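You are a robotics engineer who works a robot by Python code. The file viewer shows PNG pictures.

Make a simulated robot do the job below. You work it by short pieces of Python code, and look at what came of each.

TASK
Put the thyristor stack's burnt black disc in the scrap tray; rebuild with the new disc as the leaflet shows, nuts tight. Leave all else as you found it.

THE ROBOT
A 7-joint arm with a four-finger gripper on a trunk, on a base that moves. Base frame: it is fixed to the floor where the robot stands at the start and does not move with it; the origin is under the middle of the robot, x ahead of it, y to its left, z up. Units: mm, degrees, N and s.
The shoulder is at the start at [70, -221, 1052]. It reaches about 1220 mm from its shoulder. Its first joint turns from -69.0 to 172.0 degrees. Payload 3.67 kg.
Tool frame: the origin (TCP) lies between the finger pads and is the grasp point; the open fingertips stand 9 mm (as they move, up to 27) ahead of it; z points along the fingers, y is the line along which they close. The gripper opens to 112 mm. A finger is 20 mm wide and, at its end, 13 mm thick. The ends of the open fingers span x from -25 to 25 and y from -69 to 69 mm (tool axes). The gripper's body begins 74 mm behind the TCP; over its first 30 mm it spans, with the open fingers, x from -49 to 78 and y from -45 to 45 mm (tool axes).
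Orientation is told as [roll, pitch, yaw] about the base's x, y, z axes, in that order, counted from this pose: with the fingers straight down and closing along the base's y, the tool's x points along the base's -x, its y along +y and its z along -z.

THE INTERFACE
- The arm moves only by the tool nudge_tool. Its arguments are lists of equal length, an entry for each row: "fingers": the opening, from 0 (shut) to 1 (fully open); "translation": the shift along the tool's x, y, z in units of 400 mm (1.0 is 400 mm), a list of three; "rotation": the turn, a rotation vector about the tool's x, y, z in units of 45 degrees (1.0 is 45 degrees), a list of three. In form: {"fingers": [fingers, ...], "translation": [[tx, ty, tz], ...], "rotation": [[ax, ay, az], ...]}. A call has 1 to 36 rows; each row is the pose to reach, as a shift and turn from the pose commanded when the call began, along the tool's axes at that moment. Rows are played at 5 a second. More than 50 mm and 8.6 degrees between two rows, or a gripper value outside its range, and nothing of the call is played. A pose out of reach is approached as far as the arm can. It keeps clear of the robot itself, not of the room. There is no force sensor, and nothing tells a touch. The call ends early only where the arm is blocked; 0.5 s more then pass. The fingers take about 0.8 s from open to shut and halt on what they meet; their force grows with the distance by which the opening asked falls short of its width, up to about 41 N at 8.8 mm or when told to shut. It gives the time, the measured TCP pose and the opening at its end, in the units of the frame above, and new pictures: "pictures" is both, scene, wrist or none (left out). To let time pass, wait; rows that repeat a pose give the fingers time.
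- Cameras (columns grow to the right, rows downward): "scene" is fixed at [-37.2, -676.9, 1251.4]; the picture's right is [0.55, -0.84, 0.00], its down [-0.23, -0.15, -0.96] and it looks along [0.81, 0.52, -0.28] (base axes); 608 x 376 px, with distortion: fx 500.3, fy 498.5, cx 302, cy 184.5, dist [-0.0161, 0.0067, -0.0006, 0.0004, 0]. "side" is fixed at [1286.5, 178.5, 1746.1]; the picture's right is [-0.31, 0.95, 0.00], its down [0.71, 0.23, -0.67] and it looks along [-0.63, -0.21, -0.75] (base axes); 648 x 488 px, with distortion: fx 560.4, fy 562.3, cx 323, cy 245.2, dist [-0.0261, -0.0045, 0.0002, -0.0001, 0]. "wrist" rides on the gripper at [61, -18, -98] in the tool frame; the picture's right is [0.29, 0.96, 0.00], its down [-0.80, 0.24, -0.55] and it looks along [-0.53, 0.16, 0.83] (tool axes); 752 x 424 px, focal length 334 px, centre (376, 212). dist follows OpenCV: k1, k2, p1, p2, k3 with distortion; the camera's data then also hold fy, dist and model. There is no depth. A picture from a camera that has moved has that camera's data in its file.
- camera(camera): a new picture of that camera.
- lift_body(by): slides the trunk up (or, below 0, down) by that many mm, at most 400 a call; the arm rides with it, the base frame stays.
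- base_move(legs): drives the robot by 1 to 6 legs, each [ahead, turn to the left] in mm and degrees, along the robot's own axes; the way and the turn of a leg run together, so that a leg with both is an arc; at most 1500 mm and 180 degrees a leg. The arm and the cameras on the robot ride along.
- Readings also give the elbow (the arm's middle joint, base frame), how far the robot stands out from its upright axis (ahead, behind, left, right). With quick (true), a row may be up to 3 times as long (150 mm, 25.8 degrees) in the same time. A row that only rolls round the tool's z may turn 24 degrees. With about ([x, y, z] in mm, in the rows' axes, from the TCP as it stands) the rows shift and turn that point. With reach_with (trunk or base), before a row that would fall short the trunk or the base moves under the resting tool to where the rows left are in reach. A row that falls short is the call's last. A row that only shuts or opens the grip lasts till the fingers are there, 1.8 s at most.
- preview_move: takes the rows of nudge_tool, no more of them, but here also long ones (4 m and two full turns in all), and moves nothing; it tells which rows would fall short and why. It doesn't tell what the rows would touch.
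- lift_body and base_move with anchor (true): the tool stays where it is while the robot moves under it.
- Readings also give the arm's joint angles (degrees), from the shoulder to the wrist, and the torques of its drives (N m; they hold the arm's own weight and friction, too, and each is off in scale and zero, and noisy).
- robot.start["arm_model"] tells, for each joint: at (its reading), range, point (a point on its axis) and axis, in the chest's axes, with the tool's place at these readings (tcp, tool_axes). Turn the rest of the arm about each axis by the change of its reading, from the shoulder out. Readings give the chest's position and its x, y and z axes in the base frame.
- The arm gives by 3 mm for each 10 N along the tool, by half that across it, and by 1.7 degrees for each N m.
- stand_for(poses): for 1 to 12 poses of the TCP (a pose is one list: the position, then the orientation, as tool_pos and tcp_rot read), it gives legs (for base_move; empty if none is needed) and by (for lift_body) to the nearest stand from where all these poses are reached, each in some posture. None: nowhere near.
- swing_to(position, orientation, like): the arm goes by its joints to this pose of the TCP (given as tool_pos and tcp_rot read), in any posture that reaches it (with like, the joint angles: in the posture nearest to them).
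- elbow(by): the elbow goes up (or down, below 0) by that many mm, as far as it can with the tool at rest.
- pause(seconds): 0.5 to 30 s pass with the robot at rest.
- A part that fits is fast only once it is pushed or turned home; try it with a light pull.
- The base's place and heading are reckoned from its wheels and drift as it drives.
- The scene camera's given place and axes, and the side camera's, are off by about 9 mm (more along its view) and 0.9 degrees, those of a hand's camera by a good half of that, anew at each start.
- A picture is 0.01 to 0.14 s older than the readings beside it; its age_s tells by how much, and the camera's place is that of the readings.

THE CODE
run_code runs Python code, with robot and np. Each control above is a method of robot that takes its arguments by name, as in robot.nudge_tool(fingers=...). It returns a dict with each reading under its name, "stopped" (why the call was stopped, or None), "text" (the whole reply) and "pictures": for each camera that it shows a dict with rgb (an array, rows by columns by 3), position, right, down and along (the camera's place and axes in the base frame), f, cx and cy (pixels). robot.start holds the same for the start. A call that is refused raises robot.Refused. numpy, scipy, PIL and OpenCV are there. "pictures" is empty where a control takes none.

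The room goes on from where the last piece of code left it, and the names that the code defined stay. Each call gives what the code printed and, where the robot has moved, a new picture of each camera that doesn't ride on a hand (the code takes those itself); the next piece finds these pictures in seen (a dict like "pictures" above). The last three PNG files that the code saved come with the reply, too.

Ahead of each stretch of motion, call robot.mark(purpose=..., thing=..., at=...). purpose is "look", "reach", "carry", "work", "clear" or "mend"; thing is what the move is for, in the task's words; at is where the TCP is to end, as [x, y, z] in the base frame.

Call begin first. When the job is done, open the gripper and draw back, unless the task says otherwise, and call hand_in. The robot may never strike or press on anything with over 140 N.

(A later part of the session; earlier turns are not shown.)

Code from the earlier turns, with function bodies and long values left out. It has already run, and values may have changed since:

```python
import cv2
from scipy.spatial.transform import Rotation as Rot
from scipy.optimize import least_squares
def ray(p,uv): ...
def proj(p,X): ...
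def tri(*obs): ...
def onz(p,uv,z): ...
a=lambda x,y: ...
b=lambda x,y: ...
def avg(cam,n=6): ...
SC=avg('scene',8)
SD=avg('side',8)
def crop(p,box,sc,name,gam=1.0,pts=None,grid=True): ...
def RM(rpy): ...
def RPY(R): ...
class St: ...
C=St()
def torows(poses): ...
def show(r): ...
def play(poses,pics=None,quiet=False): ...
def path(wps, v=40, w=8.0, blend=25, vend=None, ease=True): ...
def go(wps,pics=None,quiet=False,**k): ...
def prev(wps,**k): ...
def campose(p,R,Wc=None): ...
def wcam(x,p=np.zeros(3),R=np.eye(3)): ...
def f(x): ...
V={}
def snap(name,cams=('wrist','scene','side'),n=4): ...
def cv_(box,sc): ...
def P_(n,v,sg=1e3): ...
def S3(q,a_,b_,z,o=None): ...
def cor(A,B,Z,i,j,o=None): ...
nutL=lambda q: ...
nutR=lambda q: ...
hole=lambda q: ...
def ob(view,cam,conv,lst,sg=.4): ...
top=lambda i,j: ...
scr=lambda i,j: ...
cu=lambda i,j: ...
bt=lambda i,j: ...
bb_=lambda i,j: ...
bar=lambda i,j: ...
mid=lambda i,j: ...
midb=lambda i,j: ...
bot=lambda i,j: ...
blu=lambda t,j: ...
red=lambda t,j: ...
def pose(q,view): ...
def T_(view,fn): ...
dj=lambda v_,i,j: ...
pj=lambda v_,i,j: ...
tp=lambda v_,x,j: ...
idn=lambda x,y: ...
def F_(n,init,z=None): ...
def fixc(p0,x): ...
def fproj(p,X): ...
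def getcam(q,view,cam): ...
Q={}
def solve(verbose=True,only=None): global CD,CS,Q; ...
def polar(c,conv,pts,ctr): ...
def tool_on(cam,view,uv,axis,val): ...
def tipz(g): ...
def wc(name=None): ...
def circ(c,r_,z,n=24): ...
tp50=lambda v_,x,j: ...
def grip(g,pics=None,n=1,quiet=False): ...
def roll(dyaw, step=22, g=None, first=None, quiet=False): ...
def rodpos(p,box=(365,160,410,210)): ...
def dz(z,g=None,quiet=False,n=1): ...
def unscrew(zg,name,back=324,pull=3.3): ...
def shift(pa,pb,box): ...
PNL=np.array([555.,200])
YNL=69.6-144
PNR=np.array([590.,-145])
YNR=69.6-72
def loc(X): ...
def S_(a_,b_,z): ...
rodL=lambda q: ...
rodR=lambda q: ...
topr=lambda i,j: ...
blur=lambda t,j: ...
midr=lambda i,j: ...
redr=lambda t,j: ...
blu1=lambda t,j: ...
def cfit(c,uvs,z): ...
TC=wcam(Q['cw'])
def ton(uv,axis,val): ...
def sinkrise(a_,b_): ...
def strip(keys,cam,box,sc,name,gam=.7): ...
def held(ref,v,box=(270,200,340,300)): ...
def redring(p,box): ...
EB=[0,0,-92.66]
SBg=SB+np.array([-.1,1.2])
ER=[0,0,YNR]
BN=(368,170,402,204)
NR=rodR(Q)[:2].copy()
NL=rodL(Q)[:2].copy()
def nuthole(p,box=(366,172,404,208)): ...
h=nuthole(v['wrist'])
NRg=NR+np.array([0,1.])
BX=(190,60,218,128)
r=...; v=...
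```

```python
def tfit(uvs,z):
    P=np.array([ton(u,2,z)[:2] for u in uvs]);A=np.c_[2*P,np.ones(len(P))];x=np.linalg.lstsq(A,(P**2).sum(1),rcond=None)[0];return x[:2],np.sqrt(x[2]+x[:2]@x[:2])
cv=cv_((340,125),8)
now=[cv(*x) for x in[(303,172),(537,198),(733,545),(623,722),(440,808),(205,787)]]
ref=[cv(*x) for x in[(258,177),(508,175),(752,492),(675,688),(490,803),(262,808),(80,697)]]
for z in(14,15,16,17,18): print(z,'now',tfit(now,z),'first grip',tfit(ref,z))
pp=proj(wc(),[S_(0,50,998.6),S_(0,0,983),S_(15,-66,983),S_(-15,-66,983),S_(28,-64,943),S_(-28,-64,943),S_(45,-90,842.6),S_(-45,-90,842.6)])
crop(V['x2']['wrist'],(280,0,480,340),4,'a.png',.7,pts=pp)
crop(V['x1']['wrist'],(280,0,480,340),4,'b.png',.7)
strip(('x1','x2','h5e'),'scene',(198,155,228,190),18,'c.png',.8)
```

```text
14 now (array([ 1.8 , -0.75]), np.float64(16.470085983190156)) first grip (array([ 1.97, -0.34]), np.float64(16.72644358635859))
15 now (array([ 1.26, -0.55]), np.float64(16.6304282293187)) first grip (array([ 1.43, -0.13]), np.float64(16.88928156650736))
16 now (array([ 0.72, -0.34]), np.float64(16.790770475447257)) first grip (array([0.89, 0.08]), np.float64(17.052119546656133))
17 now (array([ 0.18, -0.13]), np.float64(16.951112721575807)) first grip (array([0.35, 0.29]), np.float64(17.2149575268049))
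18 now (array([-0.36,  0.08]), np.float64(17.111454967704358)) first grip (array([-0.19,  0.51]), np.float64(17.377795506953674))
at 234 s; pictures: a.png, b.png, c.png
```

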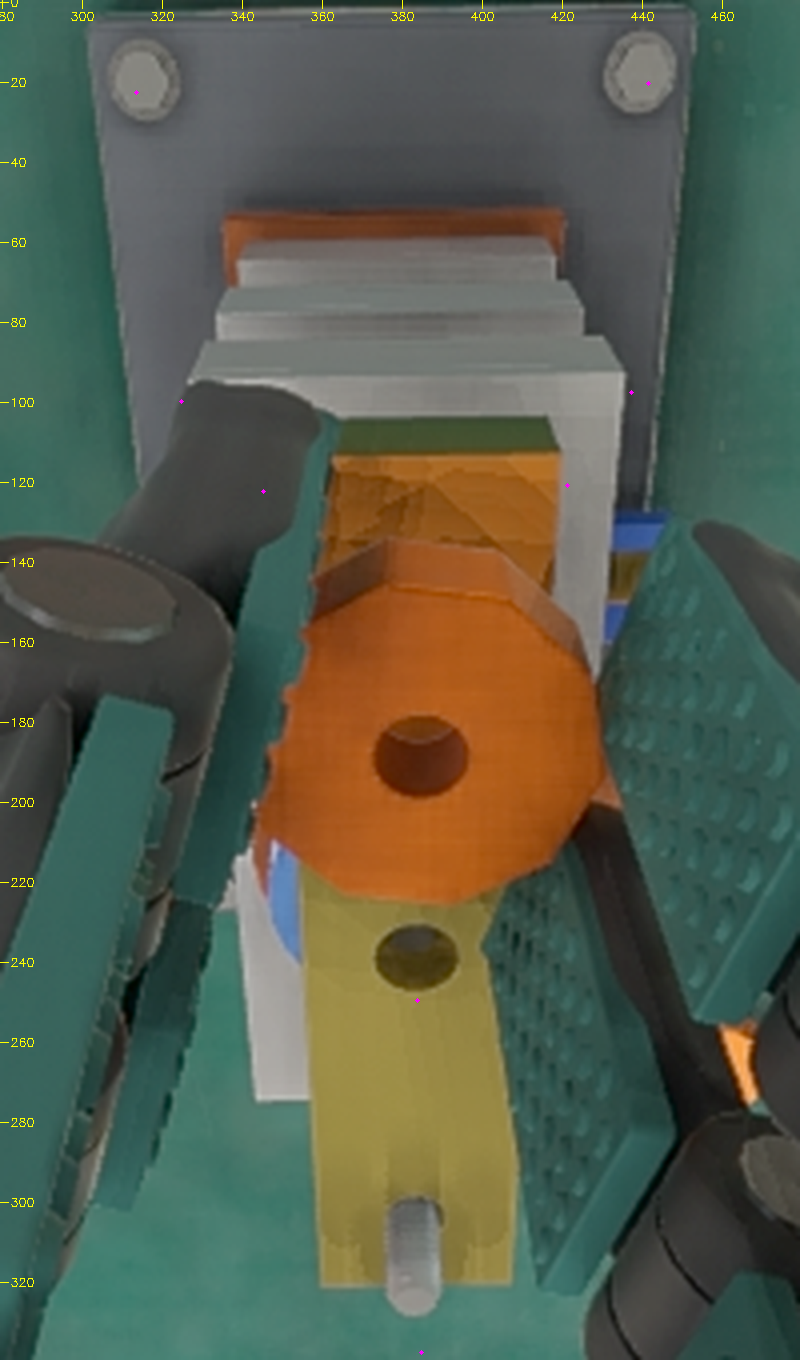

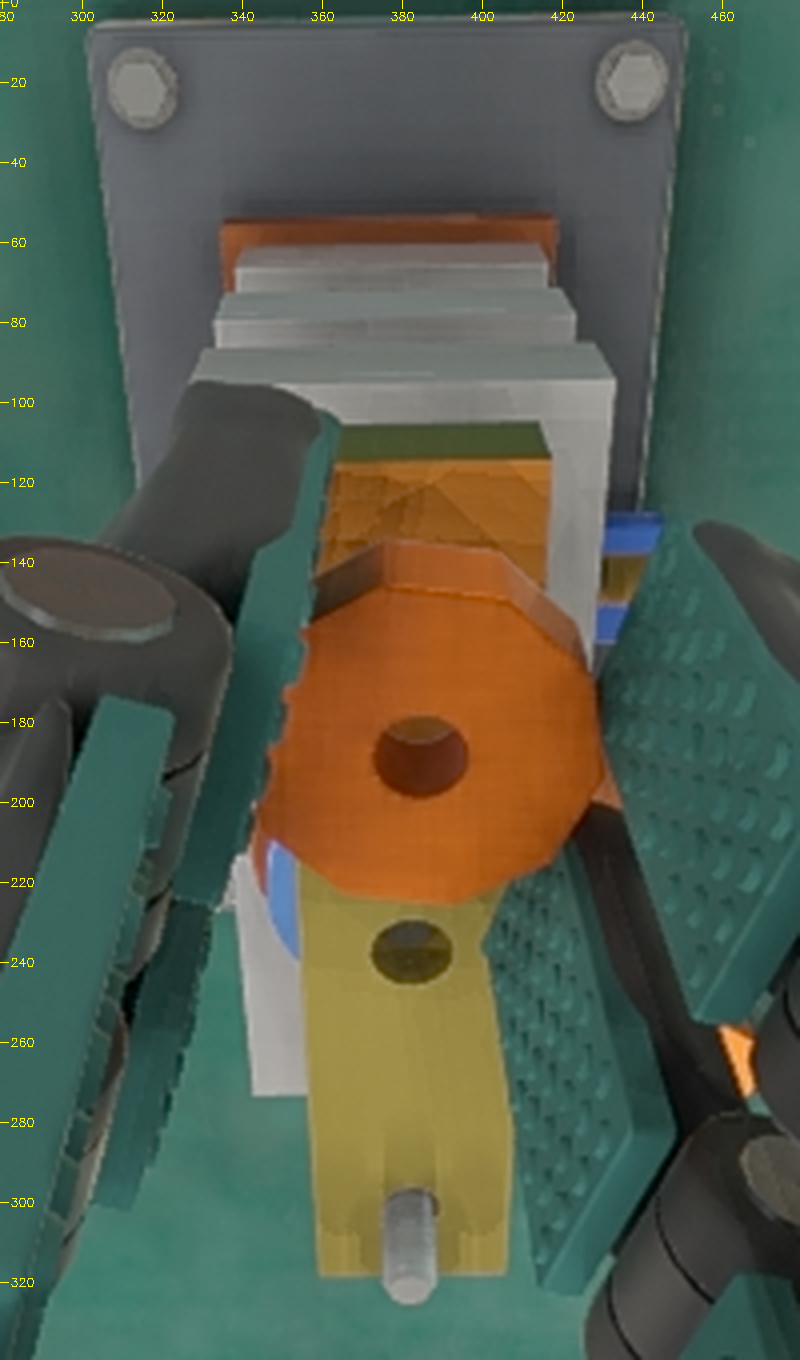

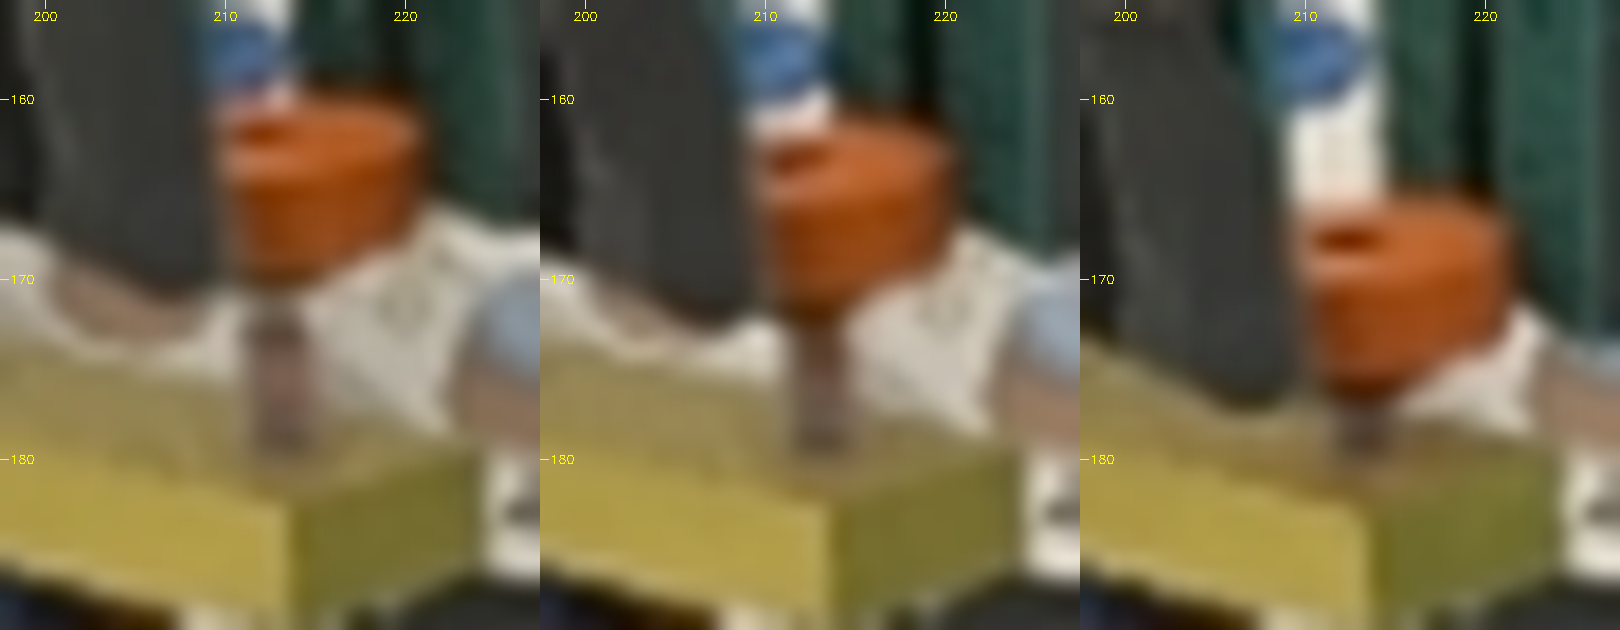

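```python
def pnp(name,obs,p0=None):
    p0=V[name]['p'] if p0 is None else p0;R=V[name]['R']
    def f(x):
        c=wcam(Q['cw'],p0+x[:3],Rot.from_rotvec(x[3:],degrees=True).as_matrix()@R);c['f']=334*Q['fw']
        return np.r_[np.concatenate([fproj(c,X)-np.array(u) for X,u in obs])/.4,x[3:]/.25]
    o=least_squares(f,np.zeros(6));return p0+o.x[:3],Rot.from_rotvec(o.x[3:],degrees=True).as_matrix()@R,np.abs(o.fun).max(),o.x[3:]
cv=cv_((280,0),4)
P3=[S_(44.8,-90,842.6),S_(-44.8,-90,842.6),S_(-28,-64.1,943.1),S_(-14.8,-65.8,983),S_(14.8,65.8,983),S_(-14.8,65.8,983),S_(0,0,983),S_(0,50,998.6),S_(28,64.1,943.1)]
for n_,px in(('x2',[(144,81),(640,73),(624,372),(559,453),(321,1287),(513,1284),(417,957),(413,1300),(256,1101)]),('x1',[(142,89),(632,81),(615,379),(551,458),(318,1277),(508,1275),(412,951),(409,1288),(254,1096)])):
    p,R,e,rv=pnp(n_,[(X,cv(*u)) for X,u in zip(P3,px)]);print(n_,p,rv,e,'rod tip in tool',R.T@(S_(0,-50,998.6)-p))
```

```text
x2 [ 634.86  -13.58 1031.34] [-0.03  0.05  0.19] 3.435839367029274 rod tip in tool [ 2.05 -0.57 32.74]
x1 [ 634.47  -15.08 1034.4 ] [-0.02  0.21  0.24] 3.3374977076758228 rod tip in tool [ 0.47 -0.52 35.8 ]
at 234 s; pictures: none, as the robot has not moved
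```

```python
robot.mark(purpose='mend',thing='right nut: centre it on the rod',at=[*NR,1019])
NRg=NR+np.array([0,-.3])
r=play([(np.r_[C.p[:2],1029],C.R,0),(np.r_[C.p[:2],1033],C.R,0),(np.r_[NRg,1034],C.R,0)]);v=snap('x3',('wrist','scene'))
def track(ref,name,px,P3,cv,hw=9):
    out=[]
    for X,u in zip(P3,px):
        u=np.array(cv(*u));b_=(int(u[0])-hw,max(8,int(u[1])-hw),int(u[0])+hw+1,int(u[1])+hw+1)
        out.append((X,u+shift(V[ref]['wrist'],V[name]['wrist'],b_)))
    return out
px1=[(142,89),(632,81),(615,379),(551,458),(318,1277),(508,1275),(412,951),(409,1288),(254,1096)]
p,R,e,rv=pnp('x3',track('x1','x3',px1,P3,cv));t=R.T@(S_(0,-50,998.6)-p);print(p,rv,e,'rod tip in tool',t)
```

```text
t 235.3 pos [634.7, -17.0, 1036.5] rot [0.1, 0.0, 69.7] gap 30.3 stop None | cmd [ 634.66  -15.99 1034.  ] [ 0.   0.  69.6] 
  q [96.5, 33.1, 77.2, 114.5, 91.2, 79.4, -169.1] tau [44.73, -2.03, 28.04, -3.12, -0.5, -0.28, -0.17] chest z 1303.0
[ 634.95  -15.67 1034.35] [-0.04  0.22  0.24] 2.800709645497932 rod tip in tool [ 0.07  0.14 35.75]
at 235 s; pictures: scene, side
```

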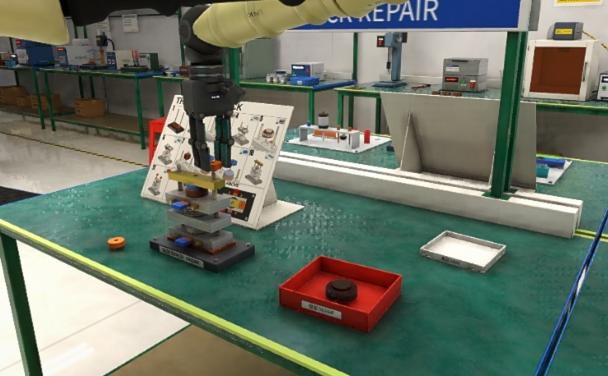

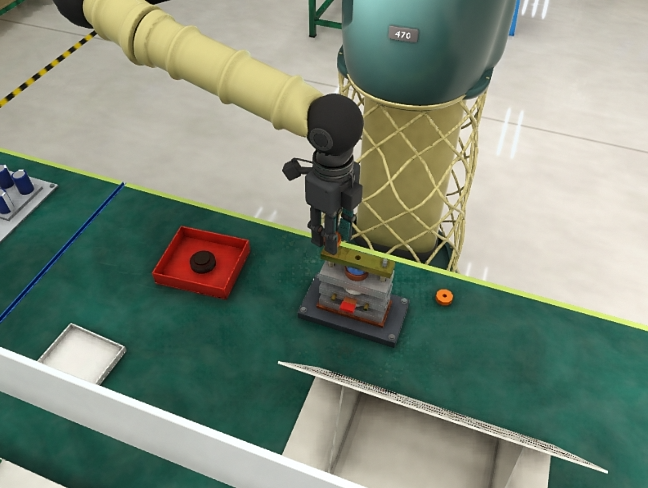

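```python
robot.mark(purpose='carry',thing='right nut',at=[*NR,1019])
def handz(name,ref='x3',box=(192,90,216,118)):
    A=cv2.cvtColor(V[ref]['scene']['rgb'],cv2.COLOR_RGB2GRAY).astype(np.float32)
    est=int(round((V[ref]['p'][2]-V[name]['r']['tool_pos'][2]+1.6)/1.95))
    B=dict(rgb=np.roll(V[name]['scene']['rgb'],-est,0))
    return V[ref]['p'][2]+.35-(shift(V[ref]['scene'],B,box)[1]+est)*1.95
r=dz(1027,n=3);v=snap('x4',('wrist','scene'));print('hand z',handz('x4'))
if handz('x4')<1028.6:
    r=dz(1018.5,n=4);v=snap('x5',('wrist','scene'));print('hand z',handz('x5'))
crop(v['wrist'],(340,125,440,235),8,'a.png',.8)
crop(v['scene'],(180,130,250,200),12,'b.png',.7)
```

```text
t 236.2 pos [635.5, -15.9, 1029.1] rot [0.1, 0.1, 69.7] gap 30.3 stop None | cmd [ 634.66  -15.99 1027.  ] [ 0.   0.  69.6] 
  q [96.1, 32.9, 76.8, 114.5, 90.6, 79.0, -168.8] tau [45.88, -2.58, 28.1, -1.98, -0.21, -0.44, -0.13] chest z 1303.1
hand z 1026.962756347656
t 237.2 pos [635.0, -15.7, 1021.9] rot [0.0, 0.0, 69.7] gap 30.3 stop None | cmd [ 634.66  -15.99 1018.5 ] [ 0.   0.  69.6] 
  q [95.7, 32.9, 76.4, 114.3, 90.0, 78.5, -168.8] tau [42.49, -2.26, 24.75, -2.02, -0.21, -0.43, -0.15] chest z 1303.1
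hand z 1018.7215991973876
at 237 s; pictures: scene, side, a.png, b.png
```

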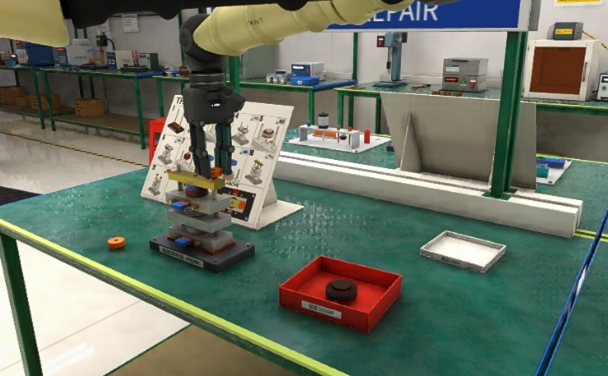

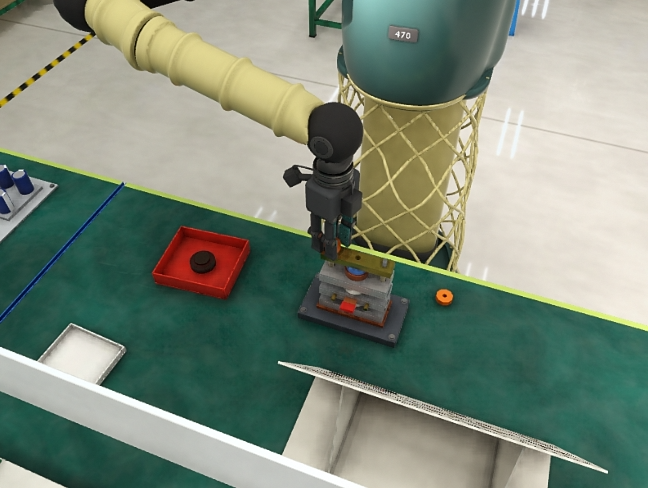

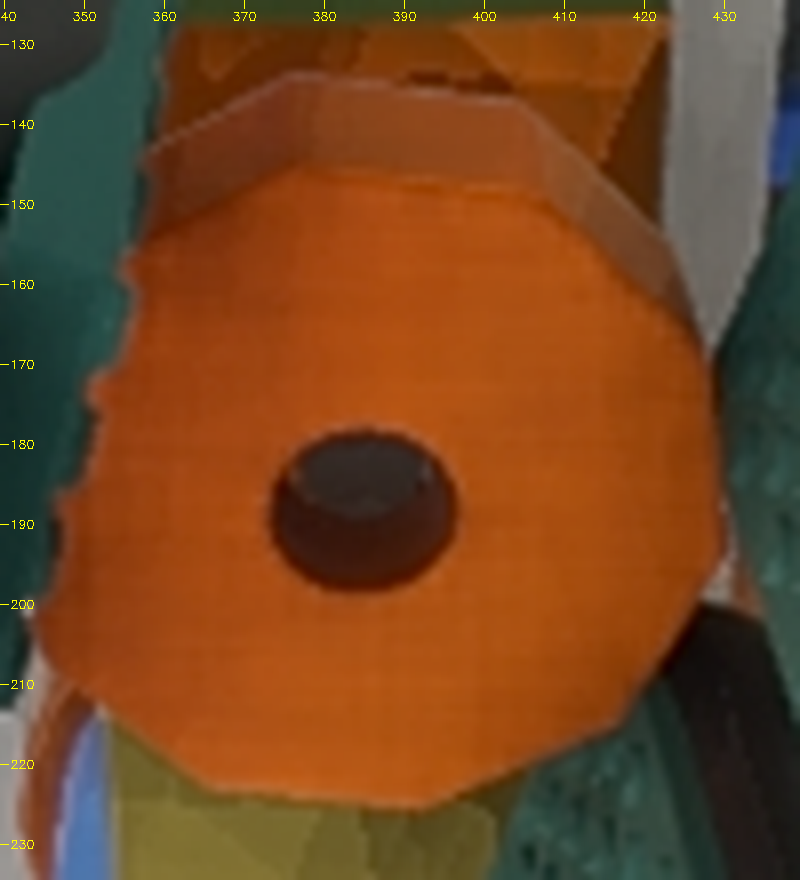

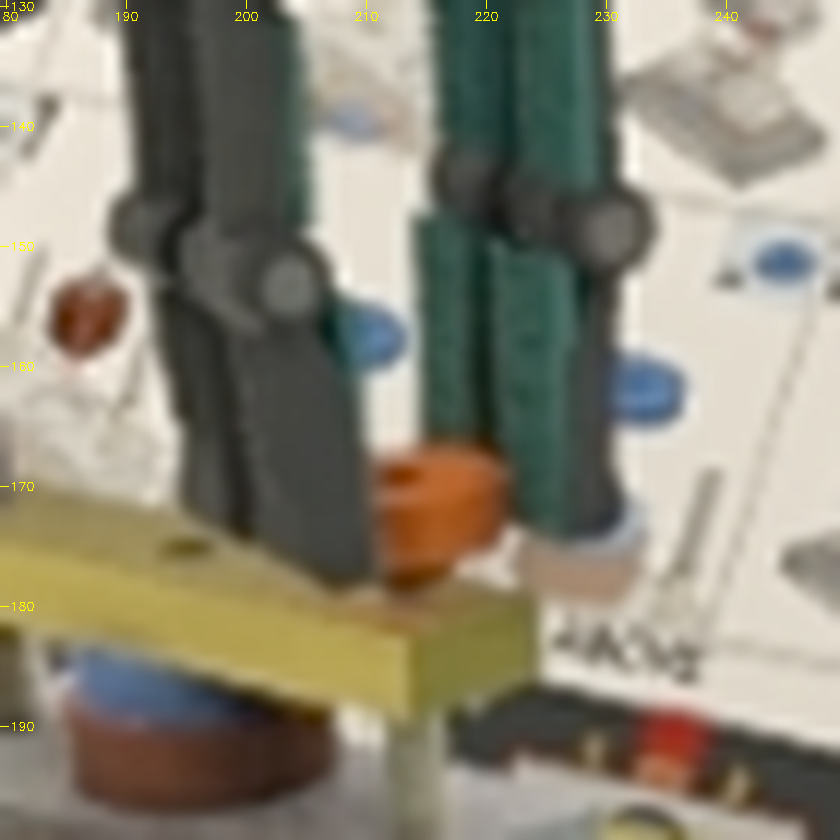

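```python
robot.mark(purpose='work',thing='right nut: screw down',at=[*NR,1014])
play([(np.r_[NR,1017.3],C.R,0)],quiet=True)
r=roll(-324,step=18)
v=snap('y1')
def nutz(v,which):
    # height of the nut against the first picture, from the fixed scene camera
    return None
strip(('x5','y1'),'wrist',(355,160,415,215),12,'a.png',.7)
strip(('h1','y1'),'scene',(180,130,250,200),10,'b.png')
```

```text
t 241.7 pos [634.9, -16.0, 1019.9] rot [-0.2, 0.1, 105.5] gap 30.3 stop None | cmd [ 634.66  -15.69 1017.3 ] [  0.    0.  105.6] 
  q [94.3, 33.0, 77.7, 114.2, 89.1, 79.5, 155.4] tau [42.06, -3.04, 24.94, -0.47, -0.08, -0.51, -0.24] chest z 1304.0
at 242 s; pictures: scene, side, a.png, b.png
```

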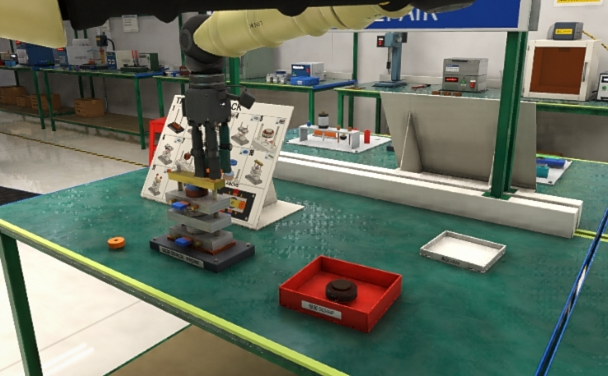

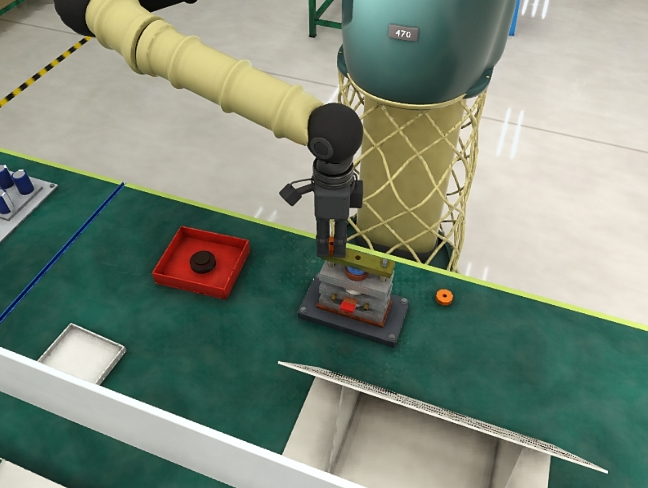

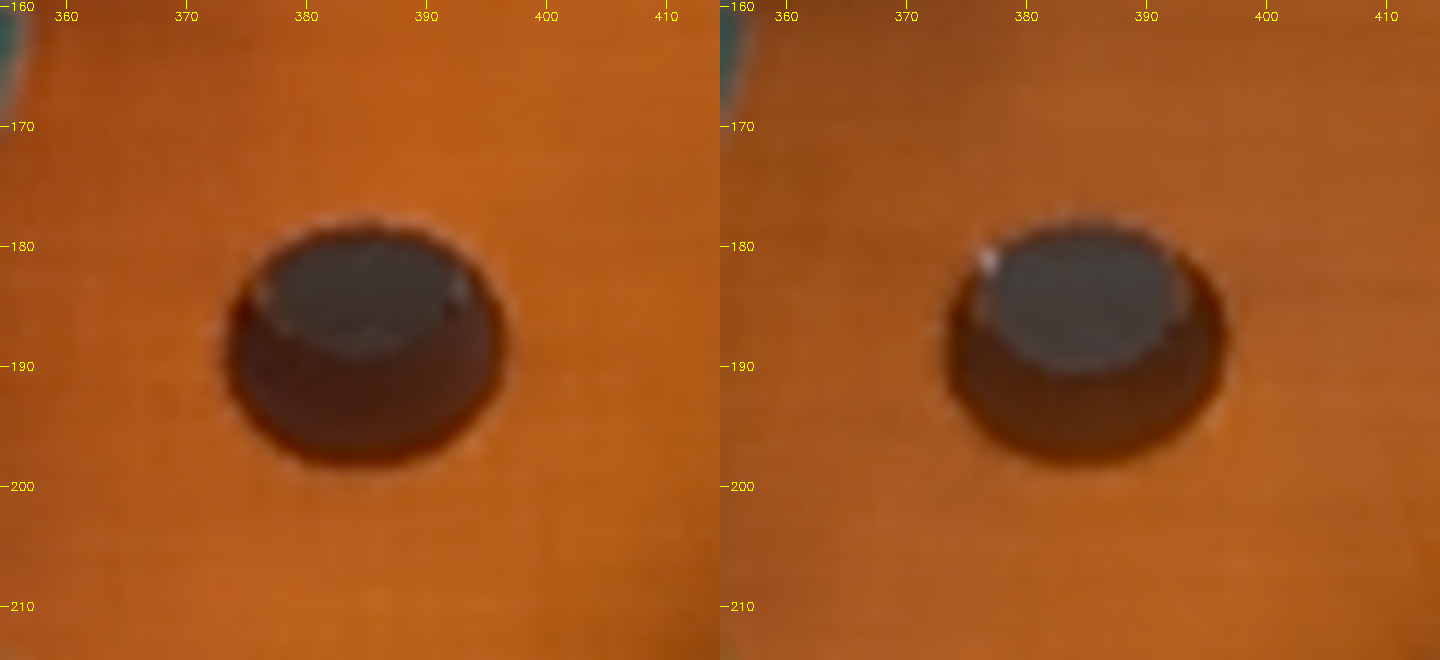

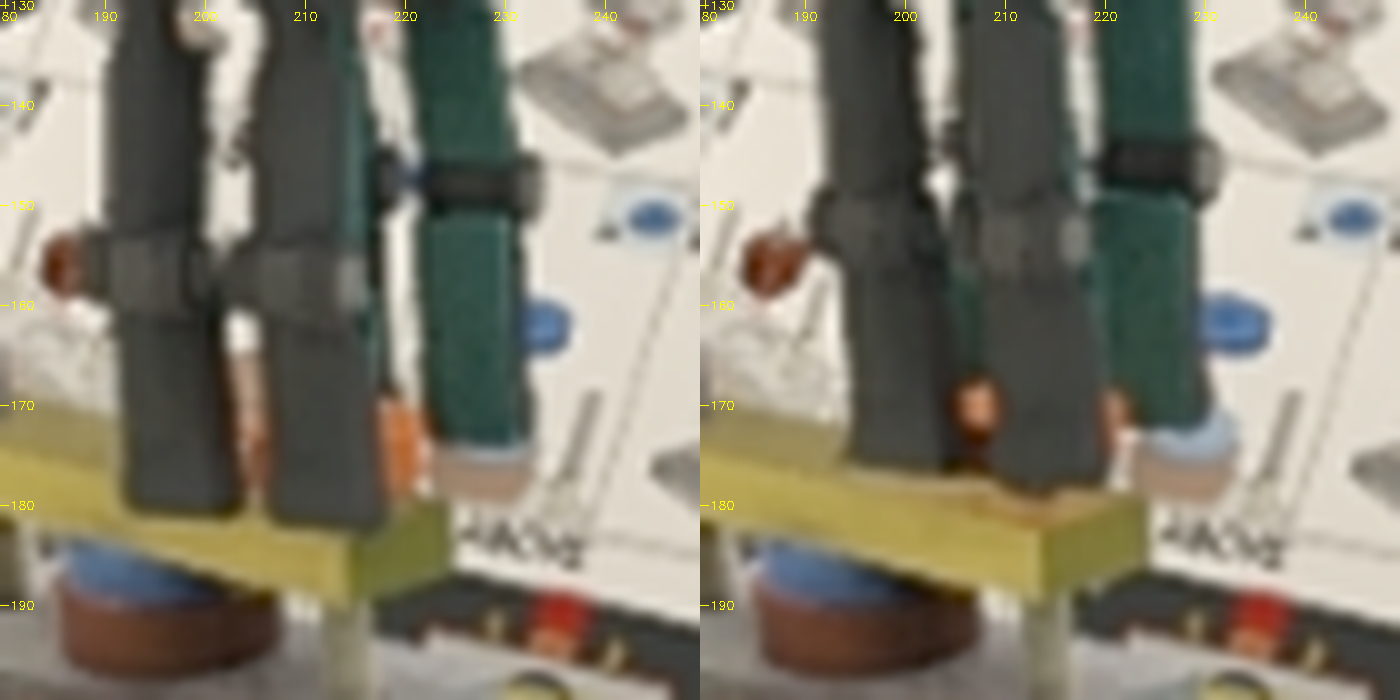

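```python
def rewind(zg,back=324):
    dz(zg,g=47,quiet=True);roll(back,step=23.5,quiet=True);return grip(0,quiet=True)
for k,zg in((2,1017.6),(3,1016.2)):
    rewind(zg);r=roll(-324,step=22);v=snap('y%d'%k,('wrist','scene'))
    if r['stopped'] or abs(r['joint torques'][6]+.23)>.3: break
strip(('y1','y2','y3','h1'),'wrist',(360,165,410,215),8,'a.png',.7)
strip(('h1','y3'),'scene',(160,130,250,200),9,'b.png')
```

```text
t 249.7 pos [634.7, -16.1, 1017.9] rot [0.2, 0.1, 105.7] gap 29.5 stop None | cmd [ 634.66  -15.69 1017.6 ] [  0.    0.  105.6] 
  q [94.7, 32.9, 77.1, 114.1, 89.5, 79.2, 155.1] tau [46.09, -2.28, 29.97, -0.78, -0.05, -1.08, -0.18] chest z 1303.2
t 257.8 pos [635.0, -15.8, 1017.1] rot [0.2, 0.2, 105.7] gap 30.3 stop None | cmd [ 634.66  -15.69 1016.2 ] [  0.    0.  105.6] 
  q [94.6, 32.8, 76.9, 114.1, 89.3, 78.9, 155.2] tau [48.78, -2.91, 30.37, -1.41, -0.28, -0.67, -0.18] chest z 1305.1
at 258 s; pictures: scene, side, a.png, b.png
```

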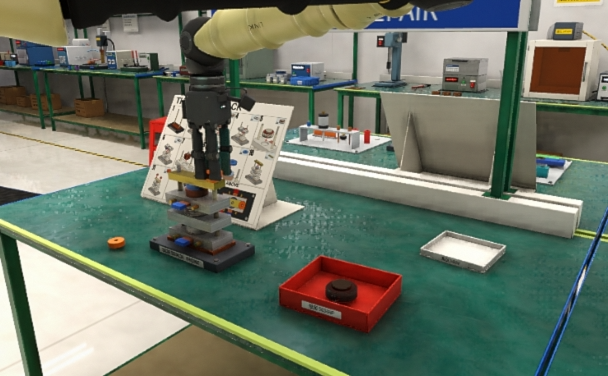

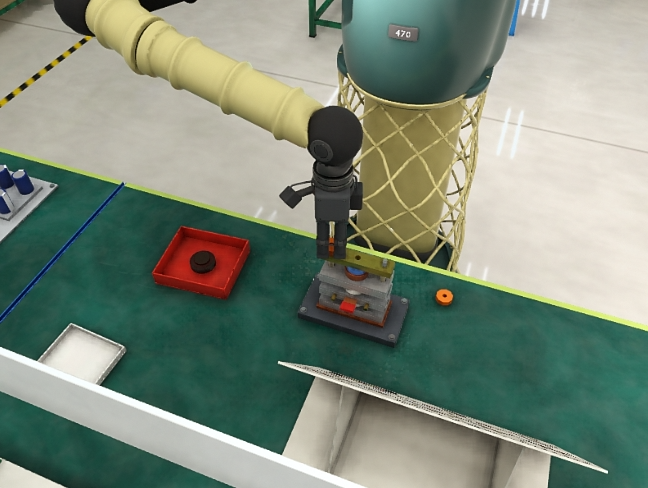

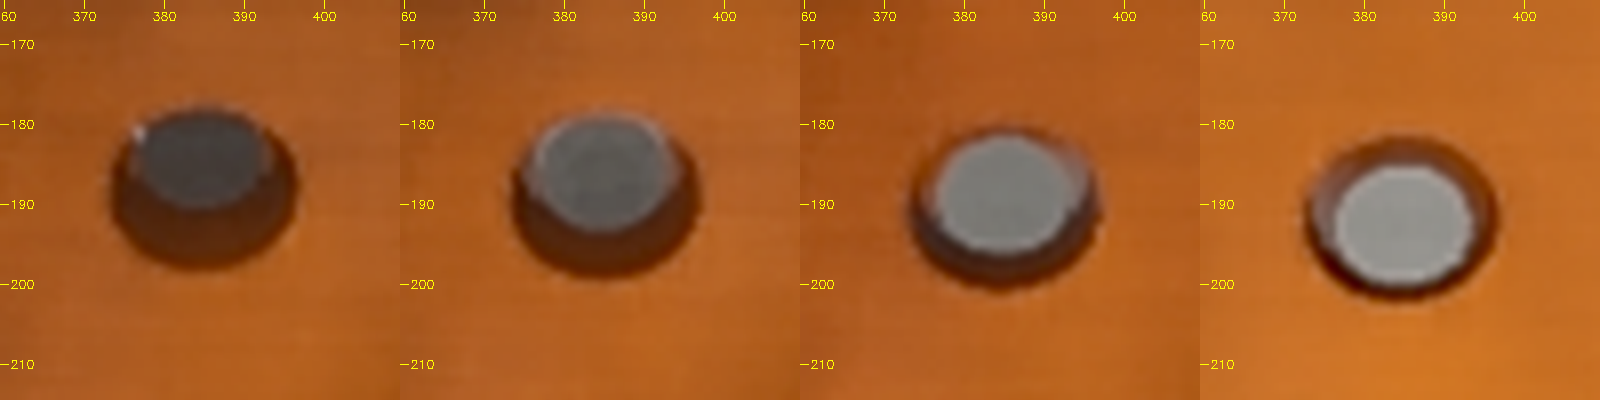

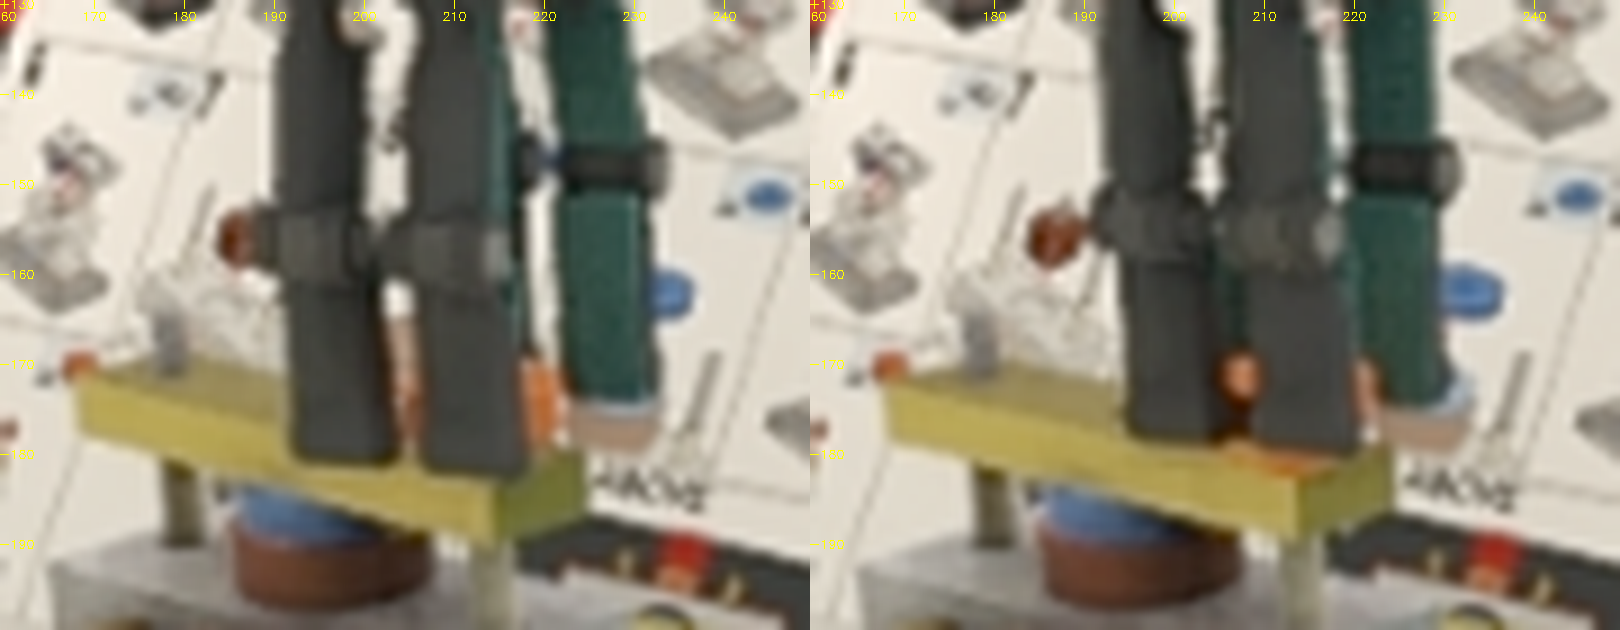

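```python
rewind(1014.8);r=roll(-324,step=20);v=snap('y4',('wrist','scene'))
strip(('y3','y4','h1'),'wrist',(360,165,410,215),10,'a.png',.7)
strip(('h1','y4'),'scene',(160,130,250,200),9,'b.png')
```

```text
t 266.6 pos [636.6, -16.8, 1015.2] rot [0.1, 0.0, 105.7] gap 32.4 stop None | cmd [ 634.66  -15.69 1014.8 ] [  0.    0.  105.6] 
  q [94.0, 32.9, 76.9, 114.1, 88.7, 78.6, 155.2] tau [47.59, -2.02, 30.58, 1.29, 0.7, 0.09, -0.19] chest z 1309.9
at 267 s; pictures: scene, side, a.png, b.png
```

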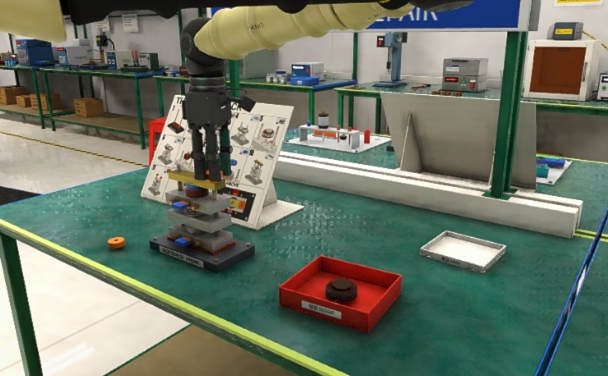

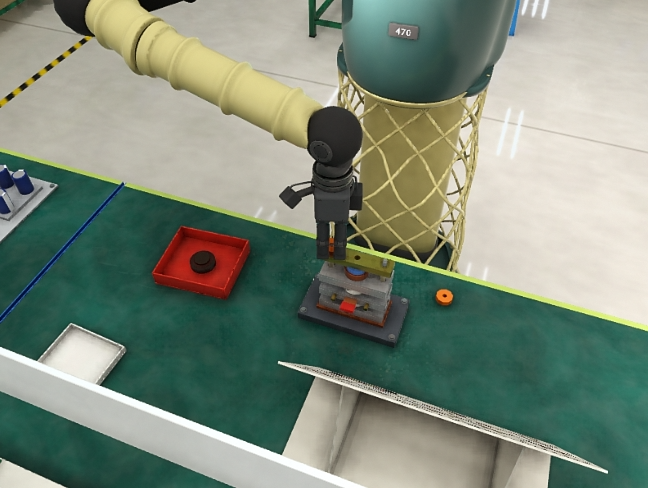

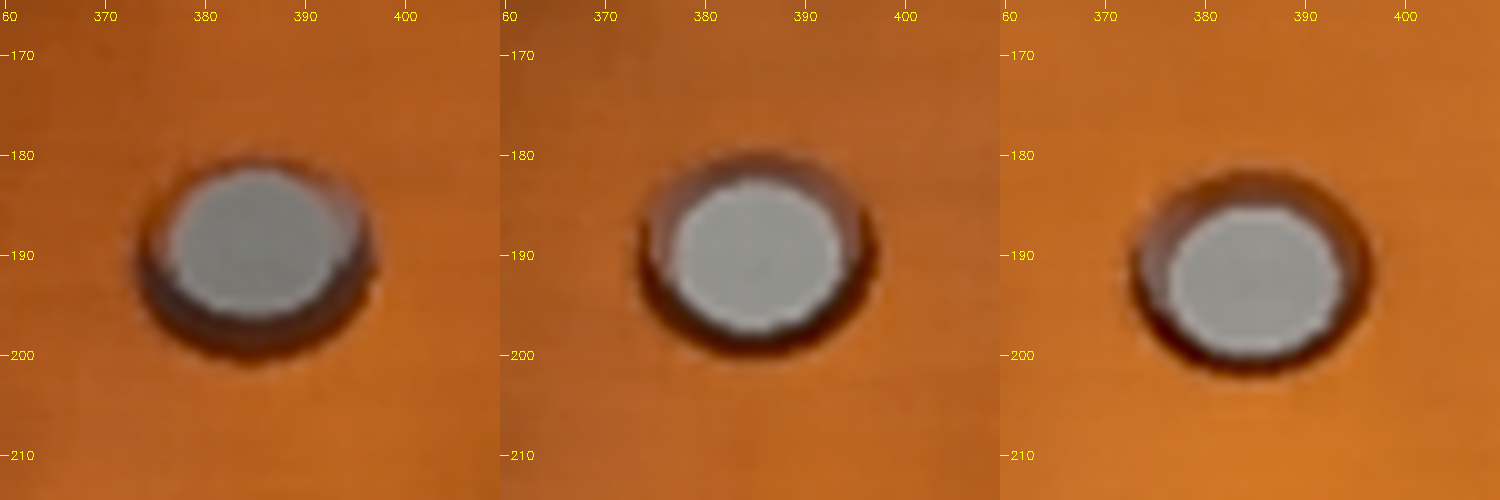

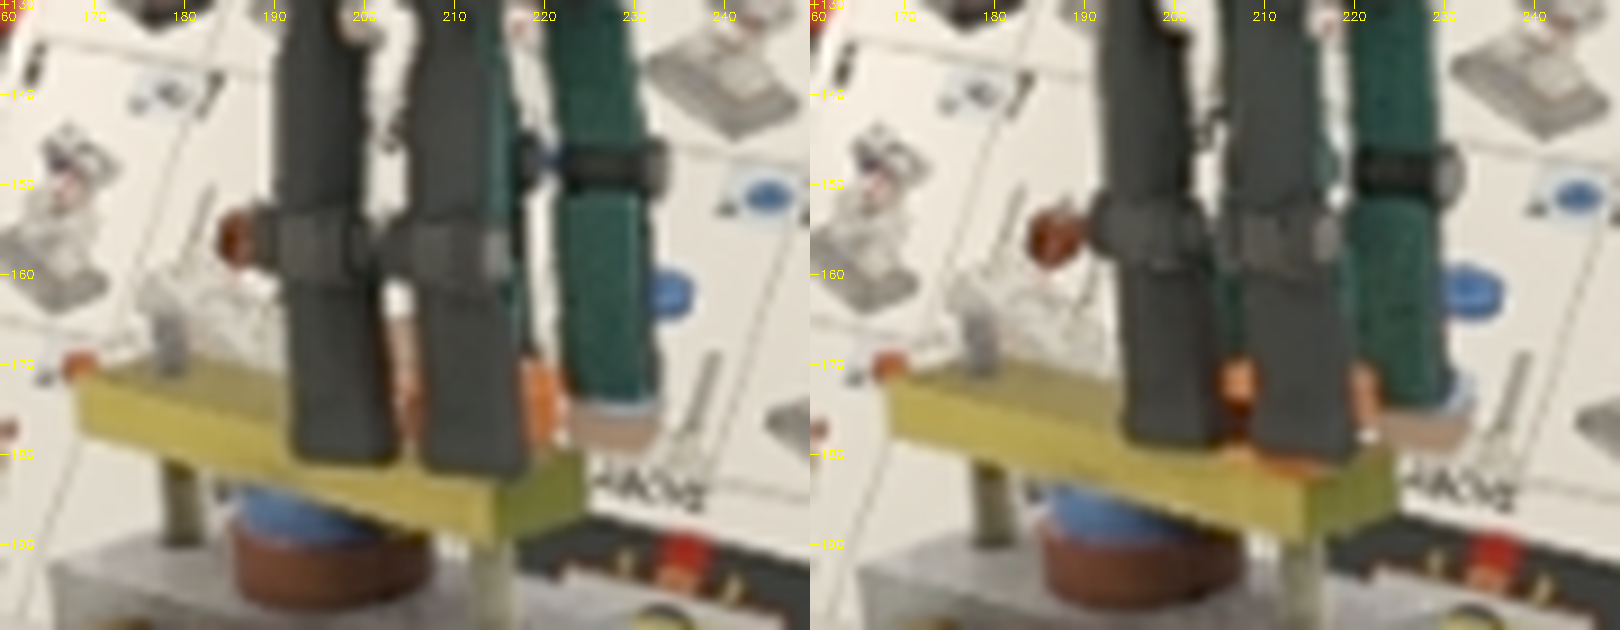

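```python
robot.mark(purpose='clear',thing='right nut',at=[*NR,1050])
grip(50,quiet=True)
robot.mark(purpose='reach',thing='left nut',at=[*PNL,851.6])
EL=[0,0,YNL]
r=go([([*NR,1035],[0,0,-254.4],50),([*NR,1062],[0,0,-245],50),([565,185,1060],[0,0,-135],50),([*PNL,900],[0,0,YNL-3],50),([*PNL,851.6],EL,50)],blend=28)
v=snap('z0');print(shift(V['pnl3']['wrist'],v['wrist'],BN),nuthole(v['wrist']))
crop(v['wrist'],(220,60,560,330),3,'a.png',.8)
V['first']=dict(scene=SC,side=SD)
strip(('first','z0'),'scene',(160,150,240,215),10,'b.png')
```

```text
t 272.9 pos [555.8, 201.2, 853.9] rot [-0.2, 0.0, -74.1] gap 50.1 stop None | cmd [555.  200.  851.6] [  0.    0.  -74.4] 
  q [83.5, 7.2, 70.2, 102.5, 78.7, 71.5, -7.6] tau [45.92, -1.65, 27.59, 2.05, -0.58, -0.2, -0.2] chest z 1305.1
[0.09 2.35] (array([385.08, 189.3 ]), array([21.46, 24.92]))
at 273 s; pictures: scene, side, a.png, b.png
```

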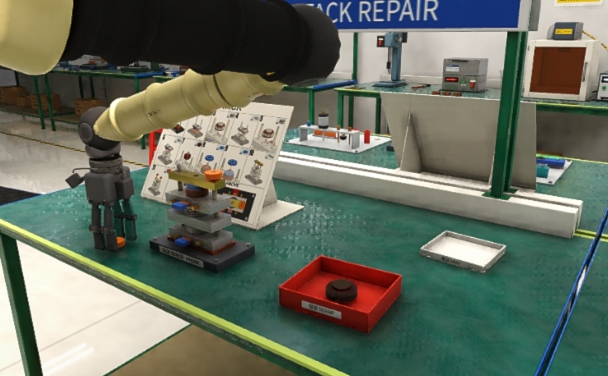

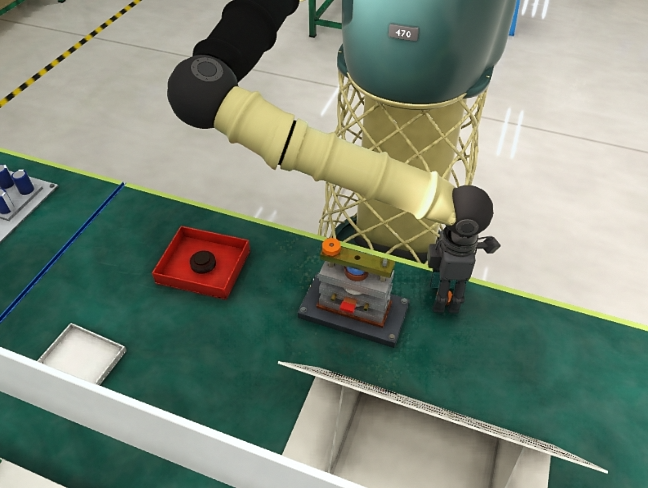

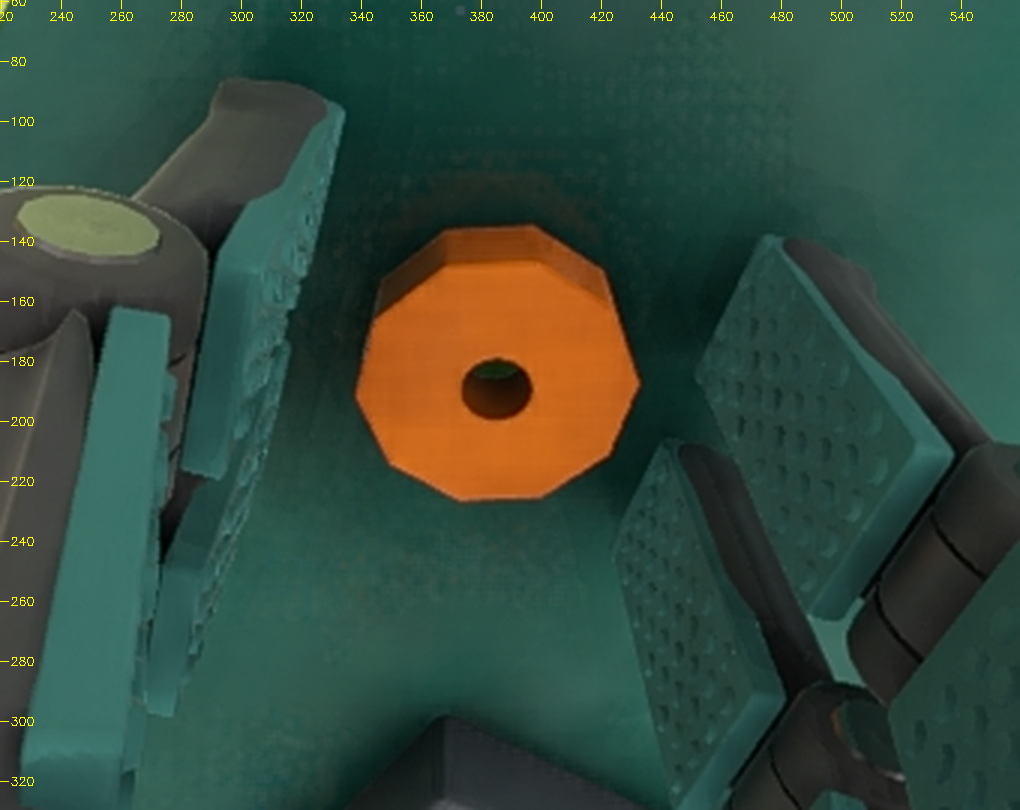

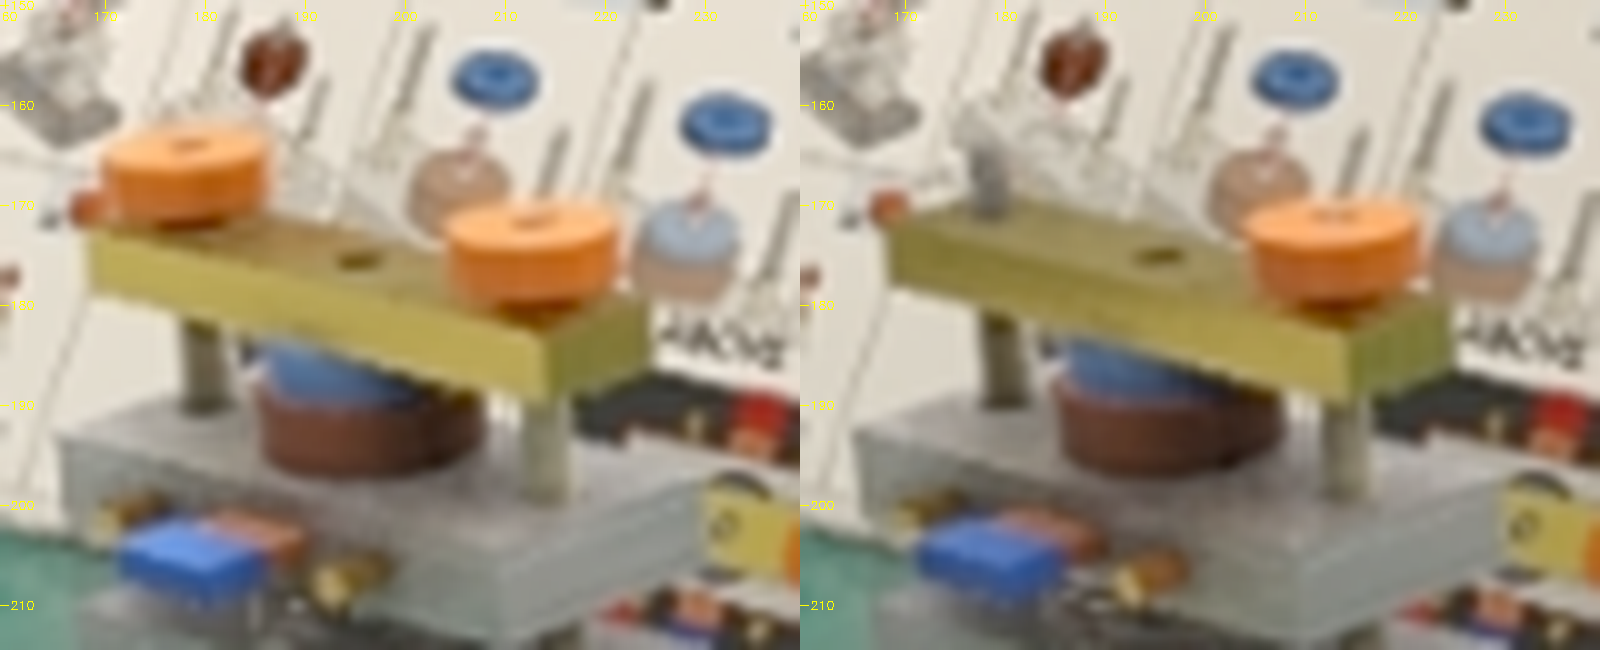

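```python
robot.mark(purpose='carry',thing='left nut',at=[*NL,1019])
r=grip(0);assert 29<r['finger_gap']<34
r=go([([*PNL,900],[0,0,YNL+4],0),([565,188,1056],[0,0,0],0),([*NL,1056],[0,0,69.6],0),([*NL,1034],[0,0,69.6],0)],v=36,blend=22)
v=snap('z1');print(nuthole(v['wrist']))
crop(v['wrist'],(280,0,480,300),4,'a.png',.7,pts=proj(wc(),[S_(0,0,983),S_(0,-50,998.6),S_(28,64,943),S_(-28,64,943),S_(14.8,65.8,983),S_(-14.8,65.8,983),S_(44.8,90,842.6),S_(-44.8,90,842.6),S_(-56,13,936.6),S_(-56,-13,936.6),S_(56,13,899.4),S_(56,-13,899.4)]))
crop(v['wrist'],(220,0,560,330),3,'b.png',.8)
strip(('z1','g5e'),'scene',(160,145,200,185),18,'c.png',.8)
```

```text
t 273.9 pos [556.3, 200.8, 855.0] rot [-0.1, 0.1, -74.1] gap 32.2 stop None | cmd [555.  200.  851.6] [  0.    0.  -74.4] 
  q [83.5, 7.3, 70.2, 102.6, 78.8, 71.5, -7.6] tau [45.09, -2.18, 26.16, 1.47, -0.6, -0.28, -0.17] chest z 1305.1
t 278.5 pos [640.5, 84.3, 1036.2] rot [-0.2, 0.1, 69.7] gap 32.2 stop None | cmd [ 639.24   84.16 1034.  ] [ 0.   0.  69.6] 
  q [95.1, 22.0, 79.0, 108.0, 91.5, 80.1, -164.4] tau [48.22, -1.39, 28.65, -3.38, -0.54, -0.36, -0.31] chest z 1303.8
(array([384.29, 187.95]), array([21.18, 24.44]))
at 279 s; pictures: scene, side, a.png, b.png, c.png
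```

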